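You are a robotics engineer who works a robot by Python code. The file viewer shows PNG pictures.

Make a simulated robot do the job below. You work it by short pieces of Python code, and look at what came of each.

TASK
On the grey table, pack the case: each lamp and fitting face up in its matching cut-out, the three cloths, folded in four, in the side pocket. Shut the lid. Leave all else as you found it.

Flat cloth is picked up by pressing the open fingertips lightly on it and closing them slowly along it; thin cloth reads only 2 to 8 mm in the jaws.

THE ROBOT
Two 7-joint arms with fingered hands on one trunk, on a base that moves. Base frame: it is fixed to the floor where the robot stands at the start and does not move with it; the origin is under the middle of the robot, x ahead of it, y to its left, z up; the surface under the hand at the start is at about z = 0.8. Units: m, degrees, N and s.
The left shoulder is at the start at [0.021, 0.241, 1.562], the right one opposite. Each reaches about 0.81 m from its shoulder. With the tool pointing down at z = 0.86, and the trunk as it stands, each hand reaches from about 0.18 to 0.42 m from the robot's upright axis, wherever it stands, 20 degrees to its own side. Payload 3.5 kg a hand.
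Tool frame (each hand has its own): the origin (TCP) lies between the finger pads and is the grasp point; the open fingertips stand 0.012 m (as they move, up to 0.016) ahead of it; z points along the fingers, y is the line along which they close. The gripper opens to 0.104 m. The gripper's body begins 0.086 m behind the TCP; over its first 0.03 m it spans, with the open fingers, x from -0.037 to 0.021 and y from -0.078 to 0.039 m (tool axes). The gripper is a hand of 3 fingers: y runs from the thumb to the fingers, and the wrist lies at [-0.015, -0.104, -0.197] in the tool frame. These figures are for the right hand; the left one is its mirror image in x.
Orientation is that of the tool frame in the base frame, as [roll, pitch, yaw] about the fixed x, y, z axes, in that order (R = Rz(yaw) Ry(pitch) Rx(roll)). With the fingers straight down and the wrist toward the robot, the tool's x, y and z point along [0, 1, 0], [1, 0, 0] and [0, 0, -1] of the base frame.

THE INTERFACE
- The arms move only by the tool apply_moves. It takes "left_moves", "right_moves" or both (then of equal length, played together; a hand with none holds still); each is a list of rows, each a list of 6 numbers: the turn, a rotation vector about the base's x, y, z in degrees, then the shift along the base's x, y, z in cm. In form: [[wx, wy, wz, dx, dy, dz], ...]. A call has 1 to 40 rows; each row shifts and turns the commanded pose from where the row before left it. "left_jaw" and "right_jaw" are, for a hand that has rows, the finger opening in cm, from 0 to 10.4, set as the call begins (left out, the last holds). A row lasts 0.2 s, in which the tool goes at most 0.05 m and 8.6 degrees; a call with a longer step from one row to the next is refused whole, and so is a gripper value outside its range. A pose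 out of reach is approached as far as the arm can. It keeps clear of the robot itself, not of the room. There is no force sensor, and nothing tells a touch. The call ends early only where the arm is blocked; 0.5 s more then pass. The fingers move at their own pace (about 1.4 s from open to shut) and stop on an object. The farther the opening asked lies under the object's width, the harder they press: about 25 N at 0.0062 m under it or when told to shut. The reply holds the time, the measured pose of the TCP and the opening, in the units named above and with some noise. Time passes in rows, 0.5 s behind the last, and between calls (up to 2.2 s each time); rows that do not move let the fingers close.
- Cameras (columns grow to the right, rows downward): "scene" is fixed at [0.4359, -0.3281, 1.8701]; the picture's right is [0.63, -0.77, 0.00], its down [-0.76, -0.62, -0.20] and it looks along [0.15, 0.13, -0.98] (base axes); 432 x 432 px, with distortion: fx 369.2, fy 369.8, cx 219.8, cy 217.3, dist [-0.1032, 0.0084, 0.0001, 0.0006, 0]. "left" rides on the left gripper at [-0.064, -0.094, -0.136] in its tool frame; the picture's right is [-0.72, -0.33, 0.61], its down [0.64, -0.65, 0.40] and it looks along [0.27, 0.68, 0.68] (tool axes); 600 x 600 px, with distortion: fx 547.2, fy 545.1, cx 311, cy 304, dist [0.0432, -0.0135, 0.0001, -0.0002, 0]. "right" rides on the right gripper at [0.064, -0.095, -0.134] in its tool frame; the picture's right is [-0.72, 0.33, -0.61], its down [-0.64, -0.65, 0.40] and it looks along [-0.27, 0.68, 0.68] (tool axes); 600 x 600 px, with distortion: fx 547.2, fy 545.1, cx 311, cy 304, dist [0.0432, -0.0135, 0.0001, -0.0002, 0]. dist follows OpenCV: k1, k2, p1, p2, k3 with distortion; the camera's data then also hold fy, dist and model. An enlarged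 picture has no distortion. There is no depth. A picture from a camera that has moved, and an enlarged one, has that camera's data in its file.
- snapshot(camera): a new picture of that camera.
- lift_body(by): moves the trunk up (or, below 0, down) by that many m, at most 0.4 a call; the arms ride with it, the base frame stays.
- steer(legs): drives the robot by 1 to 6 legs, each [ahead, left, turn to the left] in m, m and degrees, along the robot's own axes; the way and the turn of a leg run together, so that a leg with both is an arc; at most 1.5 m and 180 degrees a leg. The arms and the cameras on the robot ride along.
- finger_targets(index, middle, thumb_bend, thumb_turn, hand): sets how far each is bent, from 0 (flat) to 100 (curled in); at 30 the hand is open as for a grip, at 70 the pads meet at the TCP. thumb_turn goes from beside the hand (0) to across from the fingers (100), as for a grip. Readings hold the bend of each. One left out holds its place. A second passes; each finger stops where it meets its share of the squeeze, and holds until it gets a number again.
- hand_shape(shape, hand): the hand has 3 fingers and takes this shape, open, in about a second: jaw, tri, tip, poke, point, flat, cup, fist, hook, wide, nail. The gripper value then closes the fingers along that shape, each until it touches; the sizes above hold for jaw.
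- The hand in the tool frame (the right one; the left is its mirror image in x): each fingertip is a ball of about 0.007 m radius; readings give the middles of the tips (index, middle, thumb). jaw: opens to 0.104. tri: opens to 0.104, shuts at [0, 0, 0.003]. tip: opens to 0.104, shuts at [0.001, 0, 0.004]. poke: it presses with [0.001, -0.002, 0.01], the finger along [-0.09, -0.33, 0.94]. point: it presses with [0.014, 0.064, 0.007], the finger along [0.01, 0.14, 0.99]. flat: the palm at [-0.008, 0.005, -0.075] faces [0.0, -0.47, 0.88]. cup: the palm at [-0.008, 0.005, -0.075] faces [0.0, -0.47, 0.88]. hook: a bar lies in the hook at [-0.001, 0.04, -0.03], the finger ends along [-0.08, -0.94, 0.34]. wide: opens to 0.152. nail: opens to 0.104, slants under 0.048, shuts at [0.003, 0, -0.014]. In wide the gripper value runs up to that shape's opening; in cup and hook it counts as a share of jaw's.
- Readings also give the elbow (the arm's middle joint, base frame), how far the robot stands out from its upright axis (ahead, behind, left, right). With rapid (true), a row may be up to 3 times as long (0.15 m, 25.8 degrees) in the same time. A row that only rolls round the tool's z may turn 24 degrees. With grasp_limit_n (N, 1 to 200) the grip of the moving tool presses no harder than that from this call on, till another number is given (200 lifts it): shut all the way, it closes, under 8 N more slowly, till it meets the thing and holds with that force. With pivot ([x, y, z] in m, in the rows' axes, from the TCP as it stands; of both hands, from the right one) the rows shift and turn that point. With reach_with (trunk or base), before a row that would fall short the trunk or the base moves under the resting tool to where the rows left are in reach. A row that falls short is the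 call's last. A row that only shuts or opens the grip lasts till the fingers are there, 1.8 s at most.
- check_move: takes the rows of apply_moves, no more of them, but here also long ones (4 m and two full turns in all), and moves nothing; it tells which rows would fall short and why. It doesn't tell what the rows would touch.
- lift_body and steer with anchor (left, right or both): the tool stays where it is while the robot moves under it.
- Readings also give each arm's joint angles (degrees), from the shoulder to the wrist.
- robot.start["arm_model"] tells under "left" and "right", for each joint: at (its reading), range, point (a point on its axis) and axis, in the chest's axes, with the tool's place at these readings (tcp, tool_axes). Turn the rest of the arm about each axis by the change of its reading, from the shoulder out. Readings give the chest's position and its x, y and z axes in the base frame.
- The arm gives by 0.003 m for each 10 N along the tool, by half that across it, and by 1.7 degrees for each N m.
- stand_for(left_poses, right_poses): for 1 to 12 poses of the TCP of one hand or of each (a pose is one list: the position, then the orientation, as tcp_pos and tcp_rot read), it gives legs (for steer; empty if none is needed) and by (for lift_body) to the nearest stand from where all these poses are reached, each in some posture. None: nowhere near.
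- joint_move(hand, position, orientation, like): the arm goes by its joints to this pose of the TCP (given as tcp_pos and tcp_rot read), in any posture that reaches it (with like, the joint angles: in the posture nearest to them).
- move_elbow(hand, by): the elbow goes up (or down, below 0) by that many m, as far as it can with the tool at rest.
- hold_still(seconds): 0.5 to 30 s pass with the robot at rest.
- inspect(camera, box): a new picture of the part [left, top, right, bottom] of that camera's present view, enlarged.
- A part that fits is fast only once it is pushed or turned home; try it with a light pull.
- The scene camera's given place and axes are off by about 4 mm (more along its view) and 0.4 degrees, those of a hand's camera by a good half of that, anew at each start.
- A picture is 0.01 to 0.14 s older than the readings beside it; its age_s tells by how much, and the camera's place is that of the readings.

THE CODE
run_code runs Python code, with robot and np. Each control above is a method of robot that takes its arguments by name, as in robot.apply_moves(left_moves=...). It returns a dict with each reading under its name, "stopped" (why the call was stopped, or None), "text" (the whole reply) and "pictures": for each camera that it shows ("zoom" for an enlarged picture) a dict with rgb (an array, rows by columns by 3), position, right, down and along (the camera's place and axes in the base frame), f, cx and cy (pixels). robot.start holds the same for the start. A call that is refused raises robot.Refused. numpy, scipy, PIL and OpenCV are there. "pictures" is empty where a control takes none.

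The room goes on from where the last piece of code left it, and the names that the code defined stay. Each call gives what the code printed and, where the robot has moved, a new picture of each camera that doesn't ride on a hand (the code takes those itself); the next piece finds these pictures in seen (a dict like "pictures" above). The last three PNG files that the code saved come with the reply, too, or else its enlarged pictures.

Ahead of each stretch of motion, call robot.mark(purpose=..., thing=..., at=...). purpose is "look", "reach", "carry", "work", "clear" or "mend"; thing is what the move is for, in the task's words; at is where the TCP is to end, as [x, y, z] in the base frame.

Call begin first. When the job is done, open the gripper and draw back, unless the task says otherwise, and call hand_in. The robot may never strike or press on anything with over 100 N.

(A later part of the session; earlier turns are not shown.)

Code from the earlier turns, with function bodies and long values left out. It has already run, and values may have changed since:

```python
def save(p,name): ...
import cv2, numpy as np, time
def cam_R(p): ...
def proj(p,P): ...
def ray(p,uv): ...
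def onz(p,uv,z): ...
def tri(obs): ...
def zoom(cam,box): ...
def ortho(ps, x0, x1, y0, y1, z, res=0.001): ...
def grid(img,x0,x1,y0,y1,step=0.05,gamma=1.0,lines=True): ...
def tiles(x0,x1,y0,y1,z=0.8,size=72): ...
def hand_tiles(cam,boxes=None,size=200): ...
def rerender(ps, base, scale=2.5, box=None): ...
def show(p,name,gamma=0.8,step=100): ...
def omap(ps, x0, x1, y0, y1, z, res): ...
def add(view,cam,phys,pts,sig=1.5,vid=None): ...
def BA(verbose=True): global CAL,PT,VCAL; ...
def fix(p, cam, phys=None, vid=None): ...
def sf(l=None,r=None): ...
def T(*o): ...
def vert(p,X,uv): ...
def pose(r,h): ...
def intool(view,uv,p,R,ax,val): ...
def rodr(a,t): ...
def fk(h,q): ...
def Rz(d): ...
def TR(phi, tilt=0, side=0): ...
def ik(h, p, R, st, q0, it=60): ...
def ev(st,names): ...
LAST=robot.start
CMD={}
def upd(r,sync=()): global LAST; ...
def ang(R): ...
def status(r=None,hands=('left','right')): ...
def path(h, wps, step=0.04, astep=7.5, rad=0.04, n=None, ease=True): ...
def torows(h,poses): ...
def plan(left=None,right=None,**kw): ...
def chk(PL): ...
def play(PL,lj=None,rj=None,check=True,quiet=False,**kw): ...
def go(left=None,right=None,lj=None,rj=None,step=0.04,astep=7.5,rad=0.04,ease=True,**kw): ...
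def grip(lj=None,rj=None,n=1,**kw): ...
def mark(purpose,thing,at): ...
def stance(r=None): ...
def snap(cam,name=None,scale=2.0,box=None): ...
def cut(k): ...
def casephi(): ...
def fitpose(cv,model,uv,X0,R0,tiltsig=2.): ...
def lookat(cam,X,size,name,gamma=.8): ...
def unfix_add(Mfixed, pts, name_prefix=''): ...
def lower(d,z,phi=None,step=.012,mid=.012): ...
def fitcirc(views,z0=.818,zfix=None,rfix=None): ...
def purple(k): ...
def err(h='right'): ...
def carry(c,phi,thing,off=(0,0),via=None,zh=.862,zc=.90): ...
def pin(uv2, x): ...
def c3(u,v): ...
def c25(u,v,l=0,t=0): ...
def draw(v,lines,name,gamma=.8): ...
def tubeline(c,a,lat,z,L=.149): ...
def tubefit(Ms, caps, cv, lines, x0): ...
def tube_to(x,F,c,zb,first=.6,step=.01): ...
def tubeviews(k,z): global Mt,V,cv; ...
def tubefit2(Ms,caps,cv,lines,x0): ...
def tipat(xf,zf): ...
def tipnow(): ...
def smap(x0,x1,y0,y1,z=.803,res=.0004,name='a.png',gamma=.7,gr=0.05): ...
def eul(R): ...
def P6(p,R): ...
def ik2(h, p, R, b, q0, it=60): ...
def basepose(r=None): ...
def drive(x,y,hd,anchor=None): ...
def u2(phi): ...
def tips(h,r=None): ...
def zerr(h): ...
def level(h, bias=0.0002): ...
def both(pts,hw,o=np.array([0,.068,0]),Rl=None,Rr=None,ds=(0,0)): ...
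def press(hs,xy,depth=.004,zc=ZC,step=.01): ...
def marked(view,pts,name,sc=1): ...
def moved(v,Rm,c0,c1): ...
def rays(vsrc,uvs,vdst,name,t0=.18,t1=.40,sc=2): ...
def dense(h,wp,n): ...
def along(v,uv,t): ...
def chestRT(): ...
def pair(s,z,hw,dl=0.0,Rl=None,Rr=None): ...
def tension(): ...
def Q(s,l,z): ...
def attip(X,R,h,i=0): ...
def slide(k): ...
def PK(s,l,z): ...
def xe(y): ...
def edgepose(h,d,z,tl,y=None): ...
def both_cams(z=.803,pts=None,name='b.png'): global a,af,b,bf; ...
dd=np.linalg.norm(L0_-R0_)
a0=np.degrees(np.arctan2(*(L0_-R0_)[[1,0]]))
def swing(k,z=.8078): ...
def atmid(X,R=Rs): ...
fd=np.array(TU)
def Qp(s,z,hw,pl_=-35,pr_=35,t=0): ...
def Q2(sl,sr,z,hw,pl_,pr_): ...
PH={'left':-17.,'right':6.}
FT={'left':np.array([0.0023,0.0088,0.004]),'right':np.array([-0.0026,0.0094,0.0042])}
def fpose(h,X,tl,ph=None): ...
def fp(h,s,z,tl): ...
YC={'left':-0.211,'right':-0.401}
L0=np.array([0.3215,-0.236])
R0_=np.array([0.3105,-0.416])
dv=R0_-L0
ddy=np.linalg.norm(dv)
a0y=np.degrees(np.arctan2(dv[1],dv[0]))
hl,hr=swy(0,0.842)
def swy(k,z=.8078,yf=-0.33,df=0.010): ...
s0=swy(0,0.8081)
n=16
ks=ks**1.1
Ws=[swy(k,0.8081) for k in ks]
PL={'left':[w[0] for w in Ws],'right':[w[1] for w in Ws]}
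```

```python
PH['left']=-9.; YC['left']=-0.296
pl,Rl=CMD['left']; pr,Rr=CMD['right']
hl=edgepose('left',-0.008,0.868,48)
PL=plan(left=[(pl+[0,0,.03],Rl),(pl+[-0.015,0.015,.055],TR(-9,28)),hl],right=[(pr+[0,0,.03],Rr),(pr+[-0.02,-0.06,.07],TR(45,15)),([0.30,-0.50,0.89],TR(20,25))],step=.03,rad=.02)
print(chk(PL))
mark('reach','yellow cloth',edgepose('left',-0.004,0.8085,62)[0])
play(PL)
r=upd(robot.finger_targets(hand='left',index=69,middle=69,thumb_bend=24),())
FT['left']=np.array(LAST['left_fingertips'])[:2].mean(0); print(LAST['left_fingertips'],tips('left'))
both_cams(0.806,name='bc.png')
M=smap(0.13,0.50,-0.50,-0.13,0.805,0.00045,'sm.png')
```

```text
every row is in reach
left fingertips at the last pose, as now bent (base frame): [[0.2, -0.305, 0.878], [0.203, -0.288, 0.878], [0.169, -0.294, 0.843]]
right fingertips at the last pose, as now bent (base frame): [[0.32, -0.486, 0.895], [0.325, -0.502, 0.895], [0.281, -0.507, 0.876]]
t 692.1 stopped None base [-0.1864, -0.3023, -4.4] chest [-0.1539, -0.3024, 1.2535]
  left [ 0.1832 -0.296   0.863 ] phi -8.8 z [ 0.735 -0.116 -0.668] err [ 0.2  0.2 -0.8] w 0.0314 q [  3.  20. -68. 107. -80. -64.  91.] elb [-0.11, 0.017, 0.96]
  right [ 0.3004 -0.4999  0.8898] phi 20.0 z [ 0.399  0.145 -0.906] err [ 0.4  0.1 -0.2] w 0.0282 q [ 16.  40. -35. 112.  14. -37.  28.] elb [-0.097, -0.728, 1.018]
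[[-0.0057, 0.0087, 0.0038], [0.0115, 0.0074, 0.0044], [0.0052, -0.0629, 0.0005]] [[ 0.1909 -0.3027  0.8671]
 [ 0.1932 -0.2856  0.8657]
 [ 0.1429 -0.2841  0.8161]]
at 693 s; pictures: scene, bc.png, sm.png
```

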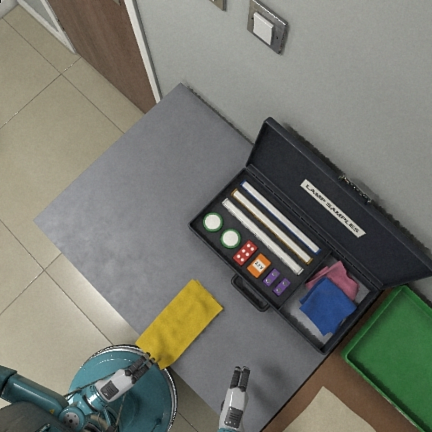

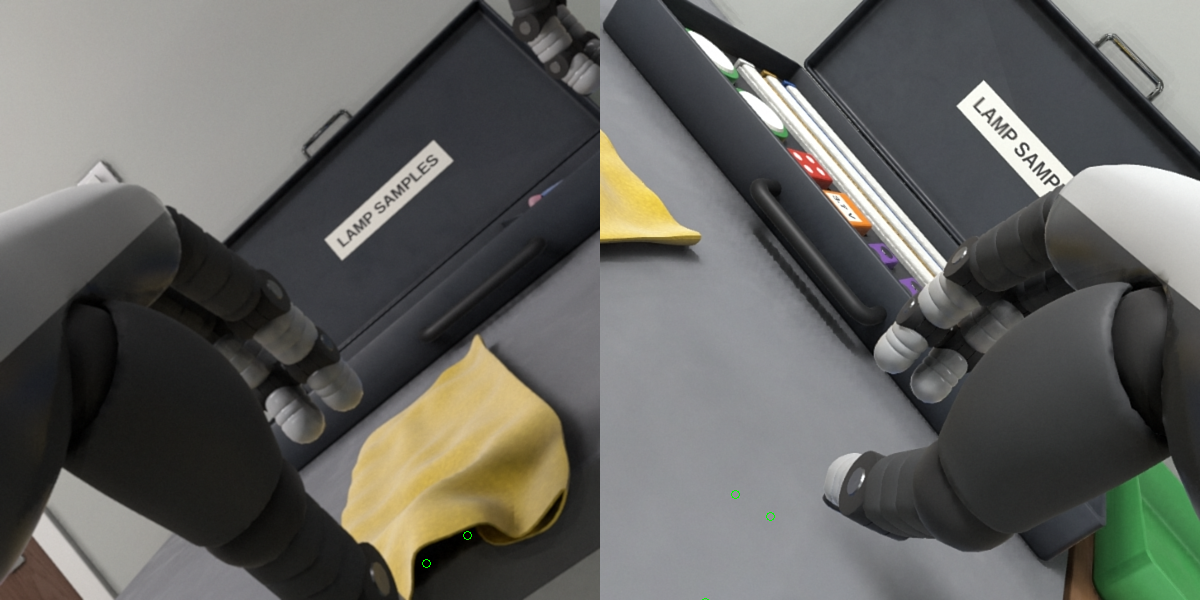

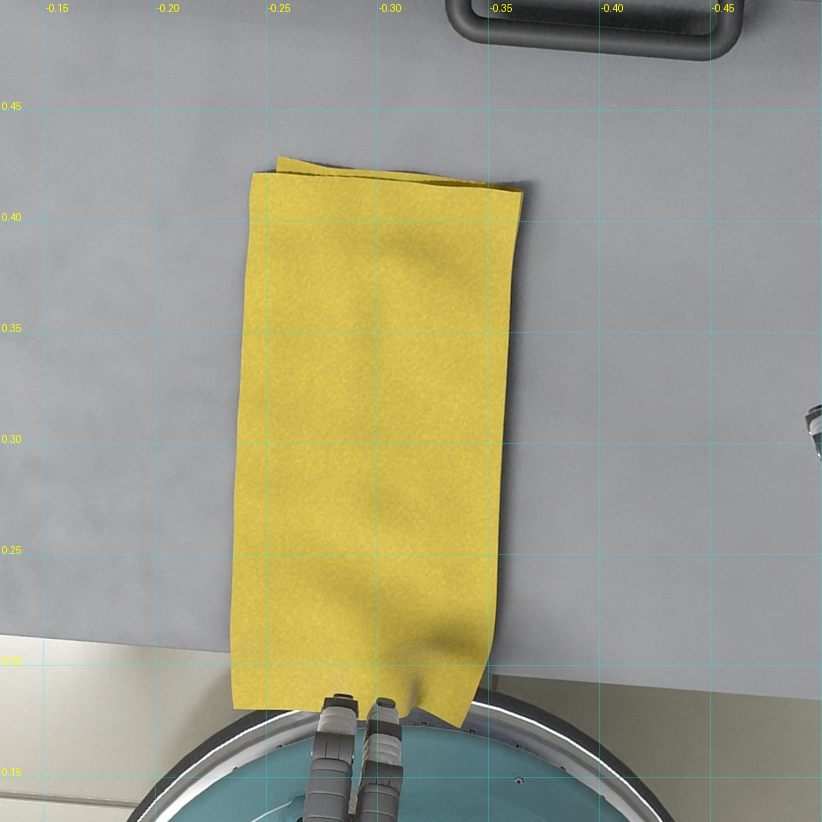

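```python
YC['left']=-0.2935
w0=edgepose('left',-0.005,0.828,56); w1=edgepose('left',-0.004,0.8088,62)
go(left=[w0,w1],step=.02,rad=.01)
print(tips('left'))
both_cams(None,name='bc0.png')
def fq(s,z,tl): return edgepose('left',s,z,tl,YC['left']+0.0065*max(s,0)/.204)
mark('work','yellow cloth',fq(.204,.838,-16)[0])
grip(lj=0,n=6,grasp_limit_n=15)
go(left=[fq(.012,.845,50)],step=.018)
both_cams(None,name='bc.png')
```

```text
t 694.7 stopped None base [-0.1864, -0.3022, -4.4] chest [-0.1541, -0.3022, 1.2536]
  left [ 0.1889 -0.2945  0.803 ] phi -9.0 z [ 0.873 -0.138 -0.468] err [ 0.2  0.4 -0.6] w 0.0582 q [   7.   14.  -73.   76. -103.  -73.  121.] elb [-0.093, -0.018, 0.953]
[[ 0.1953 -0.3013  0.8089]
 [ 0.1984 -0.2846  0.8089]
 [ 0.1597 -0.2826  0.7469]]
t 697.3 stopped None base [-0.1864, -0.3023, -4.4] chest [-0.1548, -0.3023, 1.2536]
  left [ 0.1874 -0.2951  0.8058] phi -8.9 z [ 0.873 -0.137 -0.468] err [-1.3 -0.2  2.2] w 0.0 q [   7.   14.  -73.   77. -103.  -73.  121.] elb [-0.094, -0.017, 0.953]
t 698.6 stopped None base [-0.1864, -0.3023, -4.4] chest [-0.154, -0.3023, 1.2535]
  left [ 0.2035 -0.2956  0.8406] phi -8.7 z [ 0.755 -0.118 -0.645] err [-0.2  0.  -0.9] w 0.0 q [  5.  19. -66.  99. -84. -62.  98.] elb [-0.102, 0.007, 0.958]
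at 699 s; pictures: scene, bc0.png, bc.png
```

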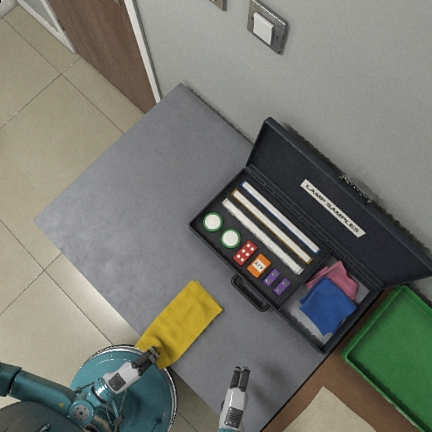

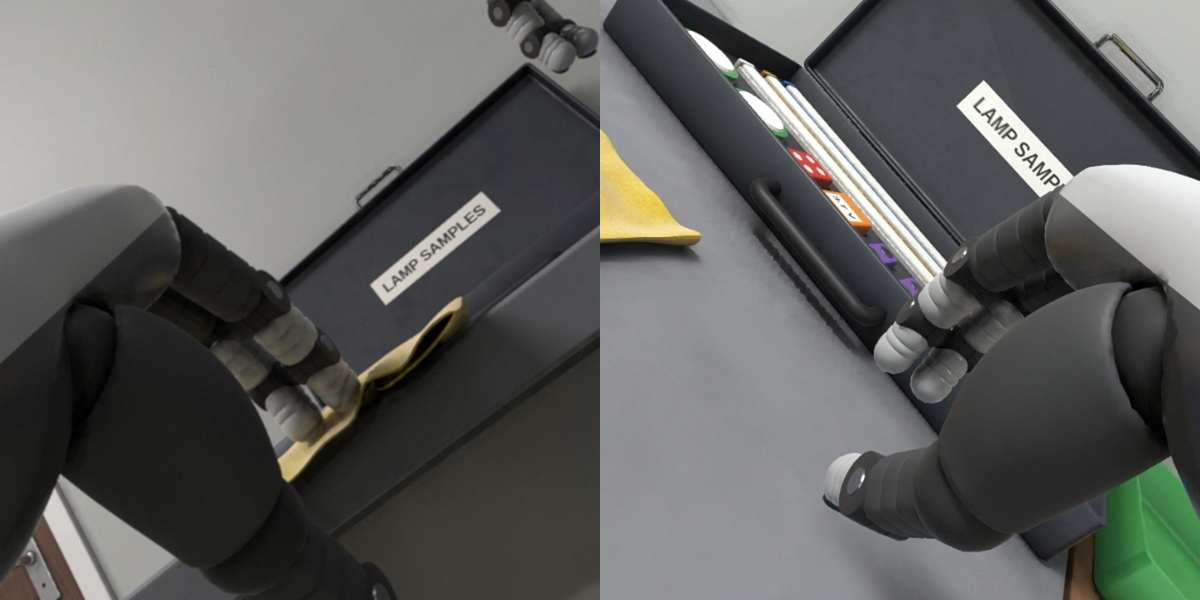

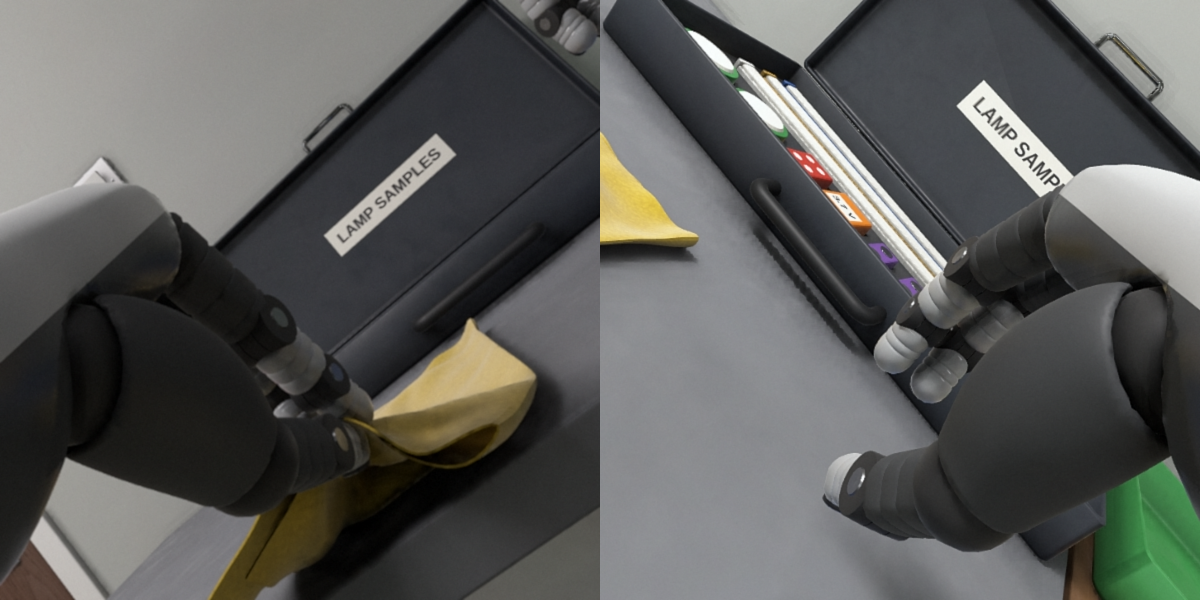

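```python
arc=[(.043,.888,30),(.105,.914,14),(.16,.894,0),(.194,.860,-10),(.202,.840,-16)]
PL=plan(left=[fq(*w) for w in arc],step=.025,astep=6,rad=.03); print(chk(PL))
play(PL)
both_cams(None,name='bc.png')
M=smap(0.20,0.50,-0.45,-0.15,0.805,0.0004,'sm.png')
```

```text
every row is in reach
left fingertips at the last pose, as now bent (base frame): [[0.392, -0.311, 0.843], [0.399, -0.295, 0.841], [0.386, -0.302, 0.845]]
t 701.9 stopped None base [-0.1864, -0.3022, -4.4] chest [-0.1543, -0.3021, 1.2533]
  left [ 0.3954 -0.3045  0.8459] phi -9.0 z [-0.272  0.045 -0.961] err [ 0.1  0.2 -0.3] w 0.0 q [ 56.  -3. -43.  50.  20. -74.  31.] elb [0.126, -0.119, 1.077]
at 702 s; pictures: scene, bc.png, sm.png
```

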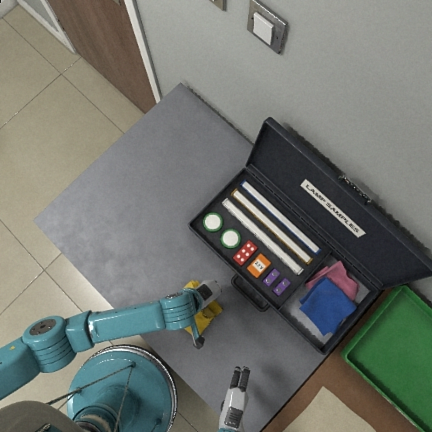

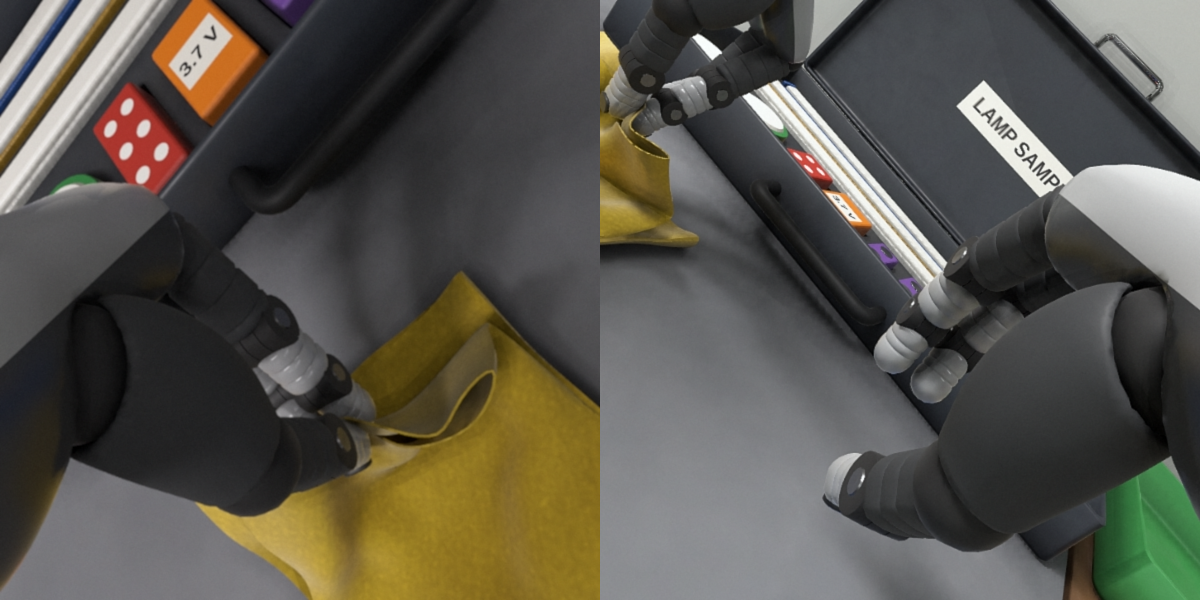

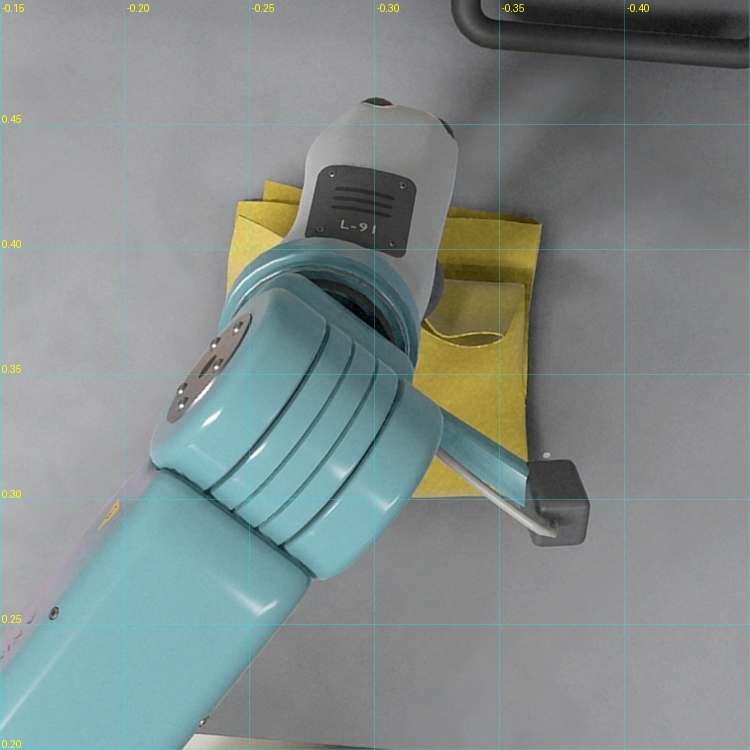

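```python
pl,Rl=CMD['left']
l1=pl+fd*0.003+[0,0,-0.008]; l2=l1+fd*0.014
go(left=[(l1,Rl)],step=.008,quiet=True)
mark('clear','yellow cloth',l2+[0,0,.045])
play({'left':dense('left',[(l2,TR(-9,-14))],4)},lj=3.2,quiet=True)
go(left=[(l2+[0.004,0.0,0.045],TR(-12,-8))],step=.02)
both_cams(None,name='bc.png')
M=smap(0.20,0.50,-0.45,-0.15,0.805,0.0004,'sm.png')
```

```text
t 705.6 stopped None base [-0.1864, -0.3023, -4.4] chest [-0.1539, -0.3023, 1.253]
  left [ 0.4156 -0.3054  0.8828] phi -11.9 z [-0.137  0.034 -0.99 ] err [-0.7  0.7 -0.4] w 0.0323 q [ 60.   4. -55.  60.  27. -72.  37.] elb [0.14, -0.085, 1.089]
at 706 s; pictures: scene, bc.png, sm.png
```

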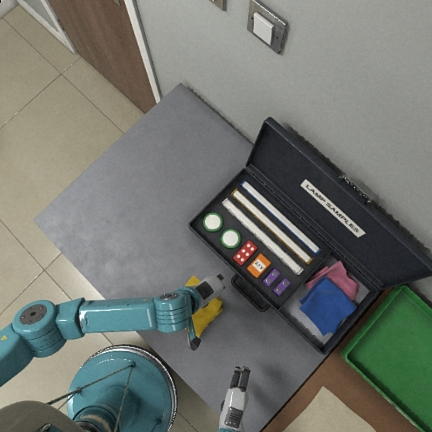

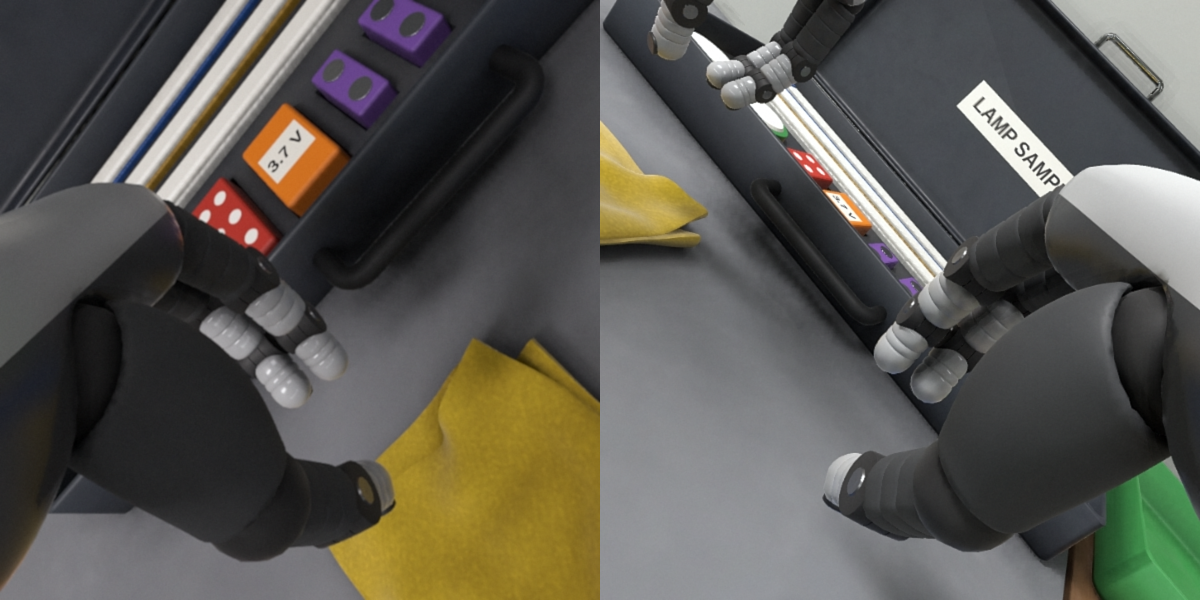

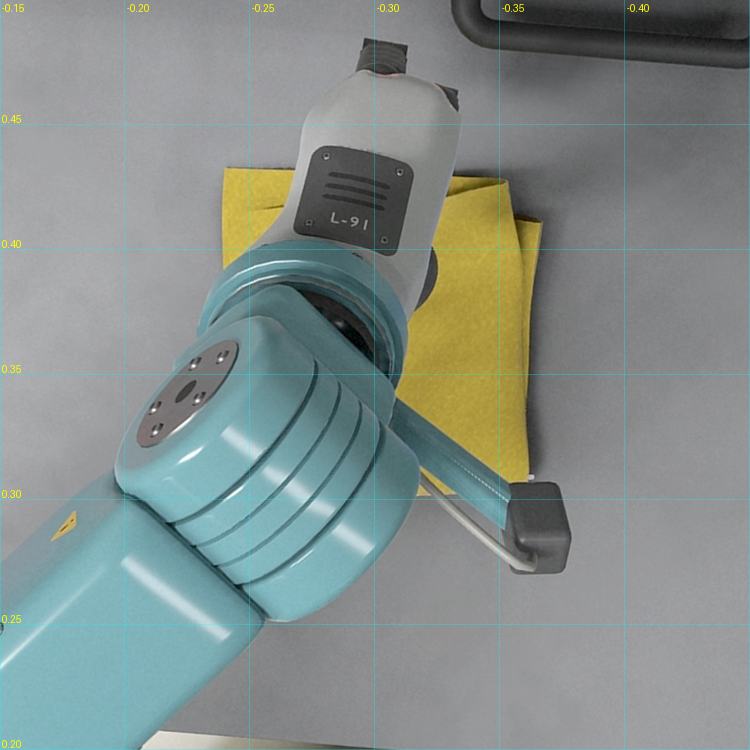

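```python
Cq=np.array([0.320,-0.308]); yf=-0.385
Cf=np.array([xe(yf)+0.007+0.032,yf])
ql=np.array(LAST['left_joint angles'])
for c,ph in ((Cq,-92),((Cq+Cf)/2,-48),(Cf,-4.5)):
    q,e,m,_=ik2('left',[*c,.813],TR(ph,0),basepose(),ql); print(np.round(q),round(e,4),round(m,1)); ql=q
PL=plan(left=[([0.36,-0.305,0.888],TR(-55,0)),([*Cq,0.872],TR(-92,0)),([*Cq,0.852],TR(-92,0))],right=[([0.27,-0.565,0.89],TR(12,30))],step=.03,rad=.02)
print(chk(PL))
mark('reach','yellow cloth',[*Cq,.813])
play(PL,lj=5.0)
print(tips('left'))
both_cams(0.81,name='bc.png')
M=smap(0.20,0.50,-0.45,-0.15,0.805,0.0004,'sm.png')
```

```text
[ 55.  14. -62.  59.  80. -60. -60.] 0.0 36.9
[ 42.  17. -64.  89.  29. -57.  18.] 0.0 39.5
[ 31.  -0. -64.  89. -10. -84.  65.] 0.0 22.7
every row is in reach
left fingertips at the last pose, as now bent (base frame): [[0.313, -0.331, 0.848], [0.33, -0.332, 0.848], [0.321, -0.284, 0.849]]
right fingertips at the last pose, as now bent (base frame): [[0.291, -0.555, 0.897], [0.294, -0.571, 0.897], [0.252, -0.569, 0.874]]
t 708.7 stopped None base [-0.1864, -0.3022, -4.4] chest [-0.1539, -0.3022, 1.2528]
  left [ 0.3197 -0.3074  0.8511] phi -92.0 z [ 0.002  0.002 -1.   ] err [-0.3  0.6 -0.9] w 0.0486 q [ 56.  16. -59.  67.  78. -65. -54.] elb [0.126, -0.023, 1.072]
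  right [ 0.2699 -0.5652  0.8893] phi 11.8 z [ 0.492  0.103 -0.864] err [-0.1 -0.2 -0.7] w 0.0282 q [ -1.  42. -21. 118.   4. -30.  35.] elb [-0.166, -0.737, 1.018]
[[ 0.3126 -0.3393  0.8473]
 [ 0.3298 -0.3401  0.8477]
 [ 0.3211 -0.274   0.8485]]
at 709 s; pictures: scene, bc.png, sm.png
```

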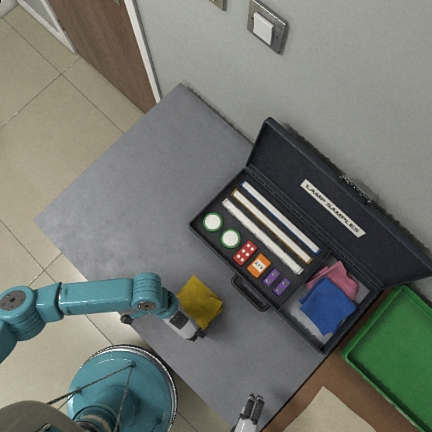

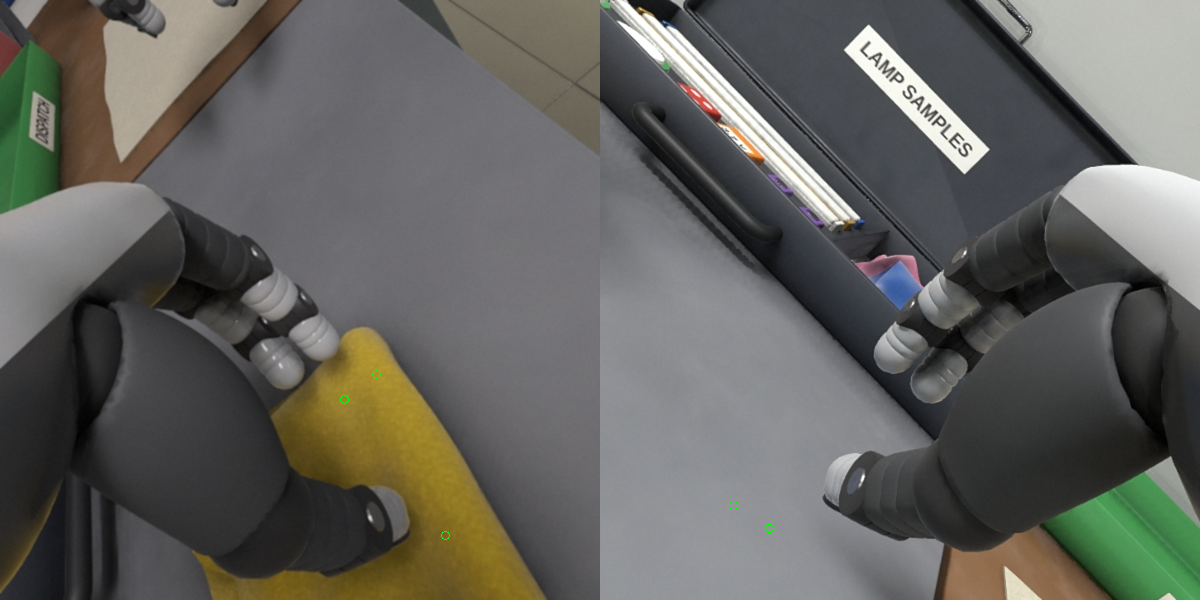

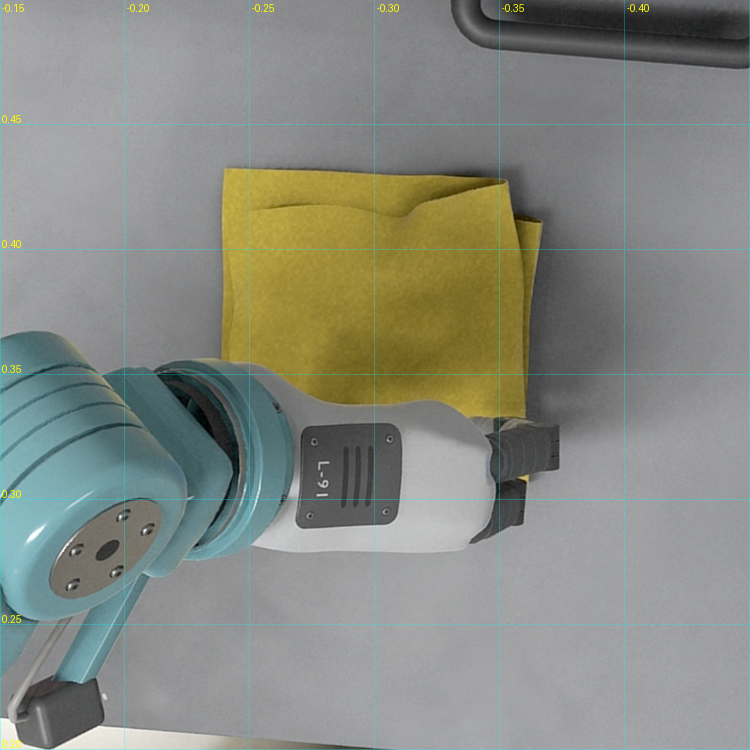

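```python
press(['left'],{'left':[0.3215,-0.308]},depth=.002,zc=0.8105)
p0,Rq=CMD['left']
n=14; ks=np.linspace(0,1,n+1)[1:]; ks=.4*ks+.6*(3*ks**2-2*ks**3)
Cf=np.array([xe(yf)+0.007+0.034,yf])
PL={'left':[(np.array([p0[0]+(Cf[0]-p0[0])*np.sin(k*np.pi/2)**1.2,p0[1]+(Cf[1]-p0[1])*k**1.25,p0[2]]),Rz(85.5*k)@Rq) for k in ks]}
print(chk(PL))
both_cams(0.81,name='bc.png')
```

```text
left level by -0.7
t 710.3 stopped None base [-0.1864, -0.3022, -4.4] chest [-0.1542, -0.3023, 1.2529]
  left [ 0.3219 -0.3085  0.8139] phi -91.9 z [ 0.001 -0.014 -1.   ] err [ 0.2 -0.1  1.4] w 0.0486 q [ 53.  13. -58.  59.  78. -62. -61.] elb [0.12, -0.038, 1.062]
left [[ 0.3148 -0.3404  0.8106]
 [ 0.332  -0.3412  0.811 ]
 [ 0.3232 -0.2752  0.8107]]
every row is in reach
left fingertips at the last pose, as now bent (base frame): [[0.265, -0.394, 0.808], [0.267, -0.378, 0.808], [0.201, -0.381, 0.809]]
at 710 s; pictures: scene, bc.png
```

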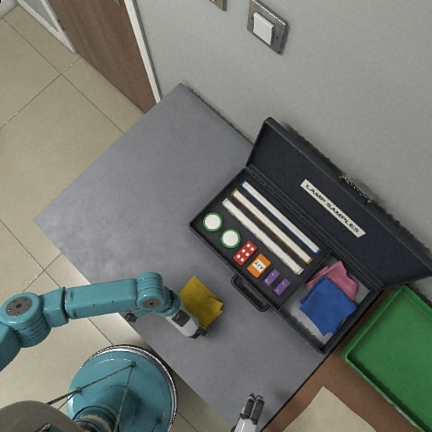

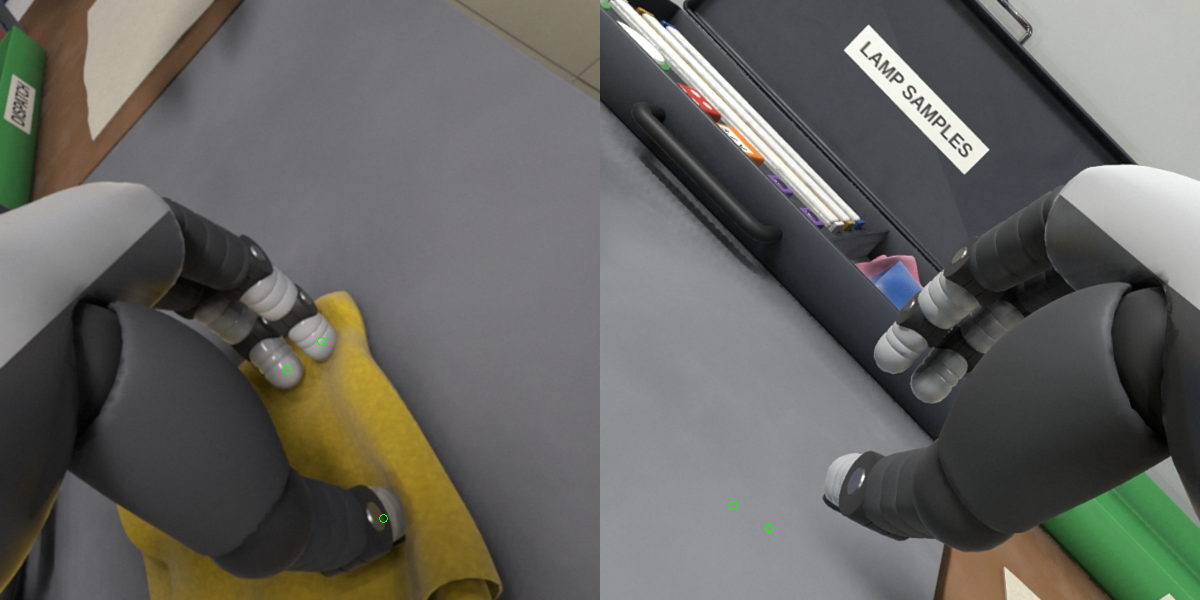

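```python
mark('work','yellow cloth',PL['left'][-1][0])
play(PL)
both_cams(None,name='bc.png')
M=smap(0.12,0.42,-0.50,-0.20,0.805,0.0004,'sm.png')
```

```text
t 713.4 stopped None base [-0.1864, -0.3022, -4.4] chest [-0.1538, -0.3022, 1.253]
  left [ 0.2348 -0.3847  0.8135] phi -6.4 z [ 0.012 -0.005 -1.   ] err [0.5 0.3 1. ] w 0.0512 q [ 27.  -2. -58.  90. -14. -82.  57.] elb [0.0041, -0.11, 0.977]
at 714 s; pictures: scene, bc.png, sm.png
```

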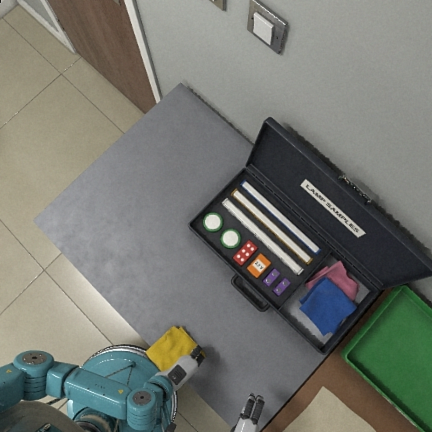

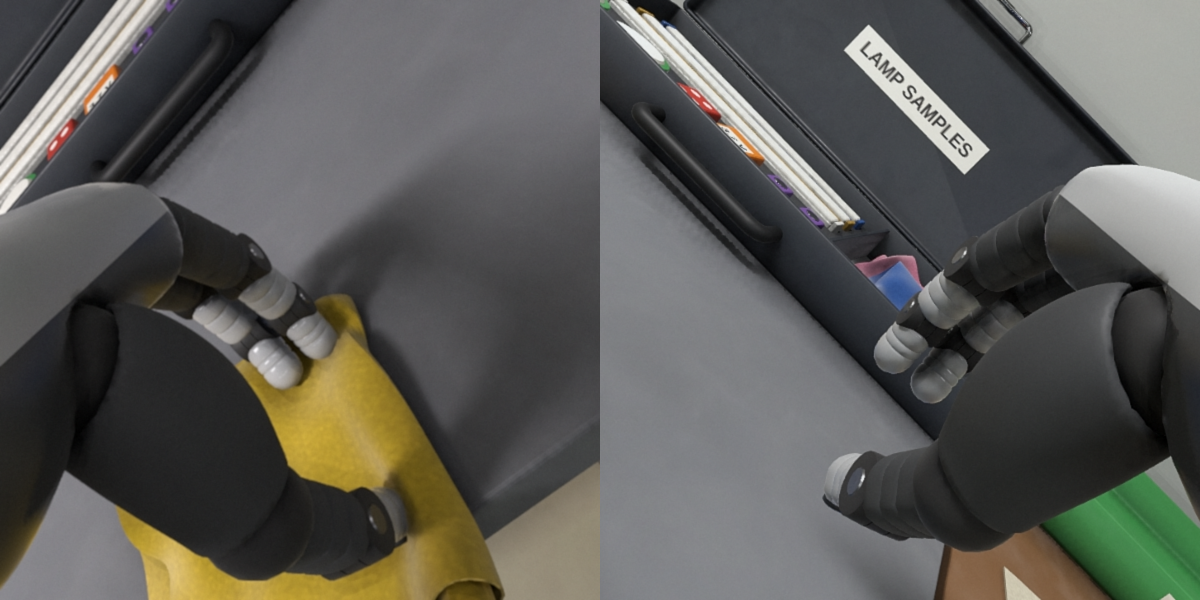

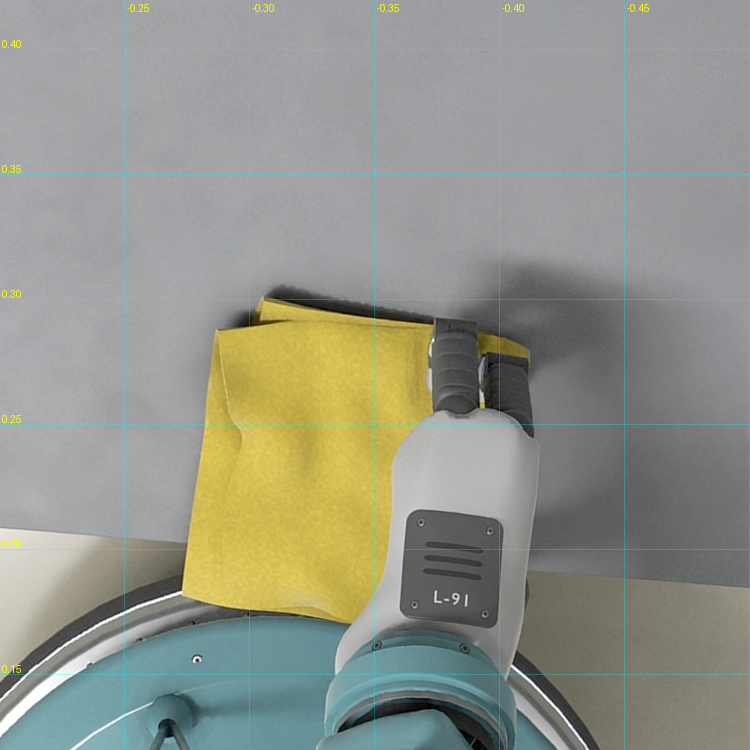

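```python
PH['right']=0.; YC['right']=-0.335
pl,Rl=CMD['left']; pr,Rr=CMD['right']
mark('clear','yellow cloth',[0.25,-0.17,0.95])
hr=edgepose('right',-0.014,0.878,46)
PL=plan(left=[(pl+[0,0,.035],Rl),([0.25,-0.27,0.91],TR(-28,15)),([0.25,-0.16,0.95],TR(-50,35))],step=.035,rad=.02)
nl=len(PL['left']); PR=plan(right=[([0.21,-0.46,0.89],TR(6,40)),hr],step=.035,rad=.04)['right']
lag=4; N=max(nl,lag+len(PR))
PL={'left':PL['left']+[PL['left'][-1]]*(N-nl),'right':[CMD['right']]*lag+PR+[PR[-1]]*(N-lag-len(PR))}
def campos(h,w): return w[0]+w[1]@np.array([-.064 if h=='left' else .064,-.095,-.135])
def wrist(h,w): return w[0]+w[1]@np.array([.015 if h=='left' else -.015,-.104,-.197])
print([round(min(np.linalg.norm(f1('left',a_)-f2('right',b_)) for f1 in (campos,wrist,lambda h,w:w[0]) for f2 in (campos,wrist,lambda h,w:w[0])),3) for a_,b_ in zip(PL['left'],PL['right'])])
print(chk(PL))
play(PL,lj=3.0)
r=upd(robot.finger_targets(hand='right',index=69,middle=69,thumb_bend=20),())
FT['right']=np.array(LAST['right_fingertips'])[:2].mean(0); print(LAST['right_fingertips'],tips('right'))
both_cams(None,name='bc.png')
M=smap(0.12,0.42,-0.50,-0.20,0.805,0.0004,'sm.png')
```

```text
[np.float64(0.098), np.float64(0.11), np.float64(0.149), np.float64(0.191), np.float64(0.219), np.float64(0.238), np.float64(0.251), np.float64(0.257), np.float64(0.255), np.float64(0.248), np.float64(0.233), np.float64(0.213), np.float64(0.202)]
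every row is in reach
left fingertips at the last pose, as now bent (base frame): [[0.264, -0.186, 0.965], [0.277, -0.175, 0.965], [0.233, -0.141, 0.928]]
right fingertips at the last pose, as now bent (base frame): [[0.192, -0.325, 0.888], [0.192, -0.342, 0.888], [0.16, -0.331, 0.854]]
t 717.6 stopped None base [-0.1864, -0.3023, -4.4] chest [-0.1538, -0.3024, 1.2528]
  left [ 0.2495 -0.1599  0.9498] phi -49.6 z [ 0.366 -0.44  -0.82 ] err [-0.5  0.1 -0.2] w 0.0282 q [ 20.  69. -48. 124.  20.  -7.  36.] elb [-0.044, 0.204, 1.13]
  right [ 0.1735 -0.3311  0.8743] phi -0.4 z [ 0.725  0.002 -0.688] err [ 0.3  0.1 -0.6] w 0.0282 q [ -4.  13. -62. 108. -83. -58.  84.] elb [-0.189, -0.583, 0.953]
[[0.0064, 0.0093, 0.0042], [-0.0112, 0.0079, 0.0038], [-0.006, -0.0651, -0.0012]] [[ 0.183  -0.3249  0.8781]
 [ 0.1817 -0.3425  0.8773]
 [ 0.1278 -0.337   0.8278]]
at 719 s; pictures: scene, bc.png, sm.png
```

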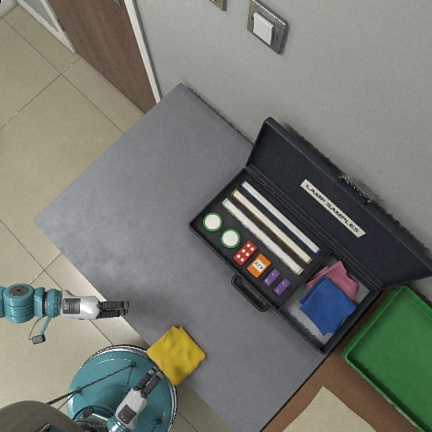

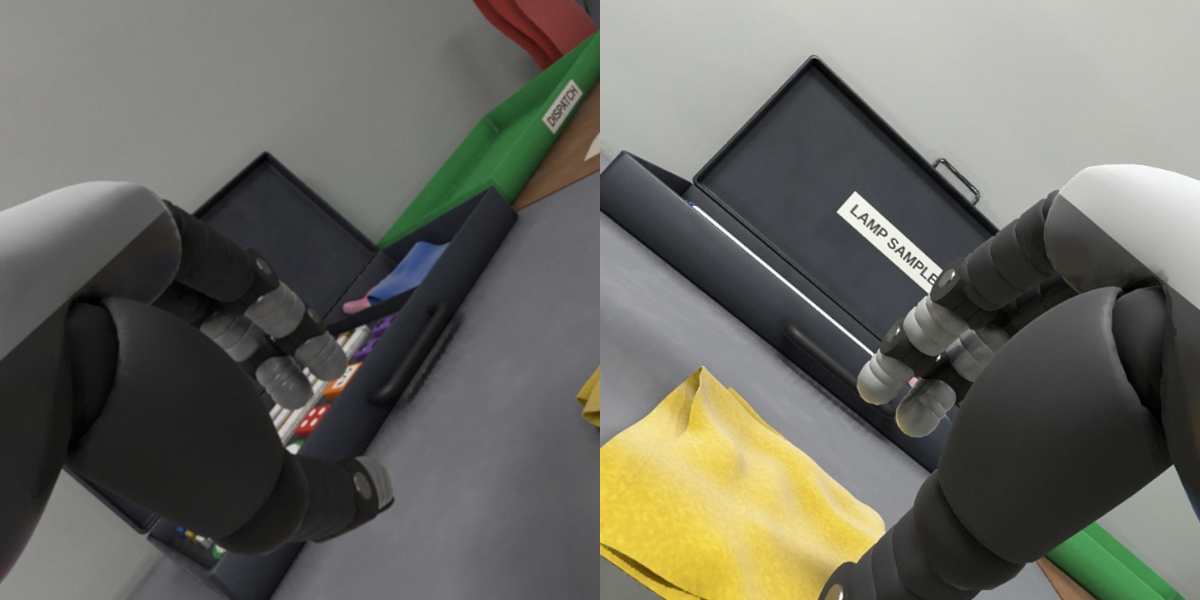

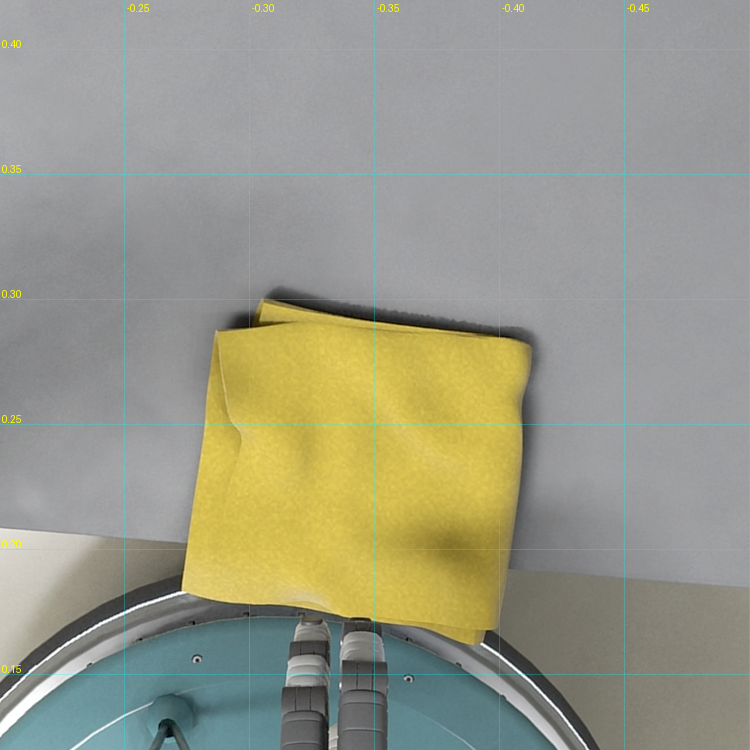

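```python
YC['right']=-0.333
w0=edgepose('right',0.002,0.835,50); w1=edgepose('right',0.004,0.8095,53); w2=edgepose('right',-0.004,0.8093,62)
mark('reach','yellow cloth',w2[0])
go(right=[w0,w1],step=.018,rad=.01,quiet=True); print(tips('right'),pose(LAST,'right')[0]-CMD['right'][0])
go(right=[w2],step=.004,astep=3.5)
print(tips('right'))
zr=snap('right','zr.png',scale=1.5)
```

```text
[[ 0.202  -0.3244  0.8096]
 [ 0.2008 -0.342   0.8087]
 [ 0.1524 -0.3374  0.7522]] [ 0.0002  0.0001 -0.0004]
t 721.7 stopped None base [-0.1864, -0.3022, -4.4] chest [-0.1538, -0.3023, 1.2528]
  right [ 0.1863 -0.3305  0.8033] phi -0.1 z [ 0.888 -0.002 -0.46 ] err [ 0.5 -0.2 -0.3] w 0.0614 q [   5.    8.  -69.   71. -108.  -71.  122.] elb [-0.145, -0.557, 0.948]
[[ 0.1943 -0.3241  0.8096]
 [ 0.1942 -0.3417  0.8088]
 [ 0.1544 -0.3373  0.7451]]
at 722 s; pictures: scene, zr.png
```

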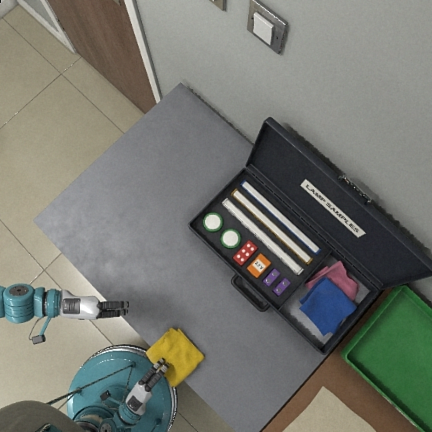

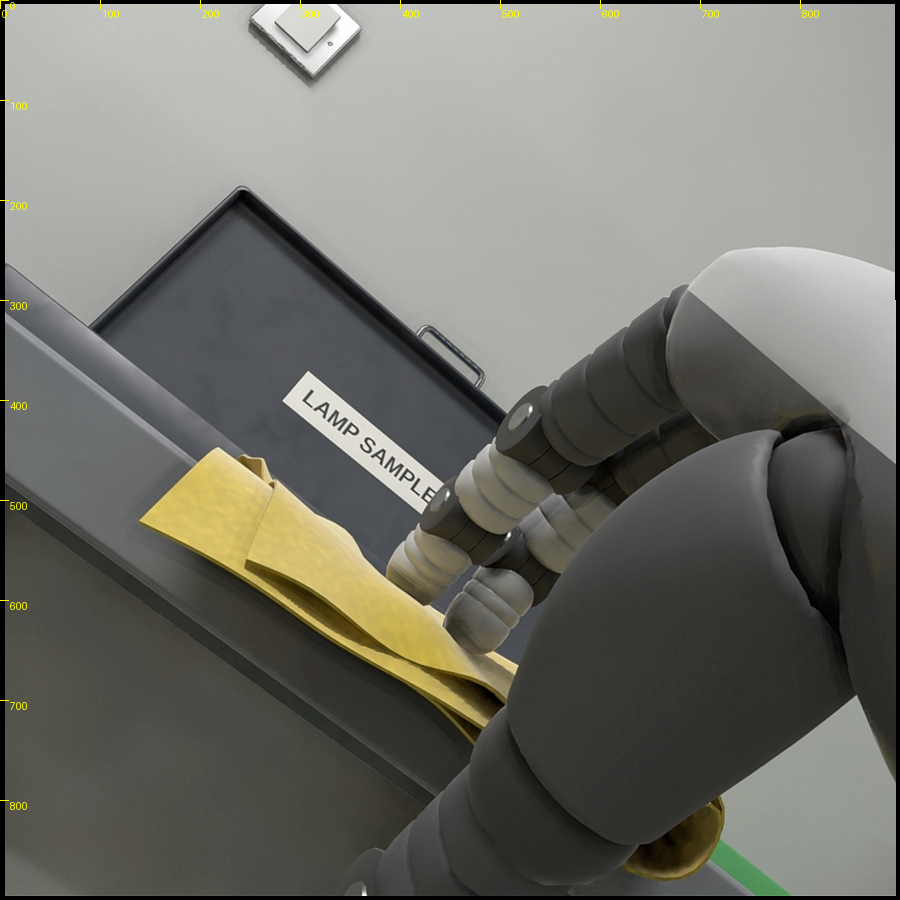

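```python
M=smap(0.12,0.42,-0.50,-0.20,0.805,0.0004,'sm.png')
mark('carry','yellow cloth',[0.62,-0.58,0.86])
grip(rj=0,n=7,grasp_limit_n=15); print(LAST['right_bend'],tips('right'))
go(right=[edgepose('right',0.008,.855,52)],step=.018)
zr=snap('right','zr.png',scale=1.5)
```

```text
t 724.5 stopped None base [-0.1864, -0.3022, -4.4] chest [-0.1545, -0.3021, 1.2529]
  right [ 0.1849 -0.3292  0.8067] phi -0.5 z [ 0.89   0.    -0.456] err [-0.9  1.1  3.1] w 0.0 q [   5.    8.  -69.   72. -109.  -71.  121.] elb [-0.145, -0.558, 0.948]
[70.0, 70.0, 70.0, 100.0] [[ 0.1891 -0.3218  0.8061]
 [ 0.1912 -0.3411  0.8074]
 [ 0.1835 -0.3287  0.7936]]
t 725.8 stopped None base [-0.1864, -0.3022, -4.4] chest [-0.1538, -0.3023, 1.2528]
  right [ 0.1965 -0.3314  0.8504] phi -0.5 z [ 0.792 -0.001 -0.61 ] err [-0.4 -0.2 -0.3] w 0.0 q [  0.  12. -62.  96. -92. -58.  98.] elb [-0.168, -0.578, 0.95]
at 726 s; pictures: scene, sm.png, zr.png
```

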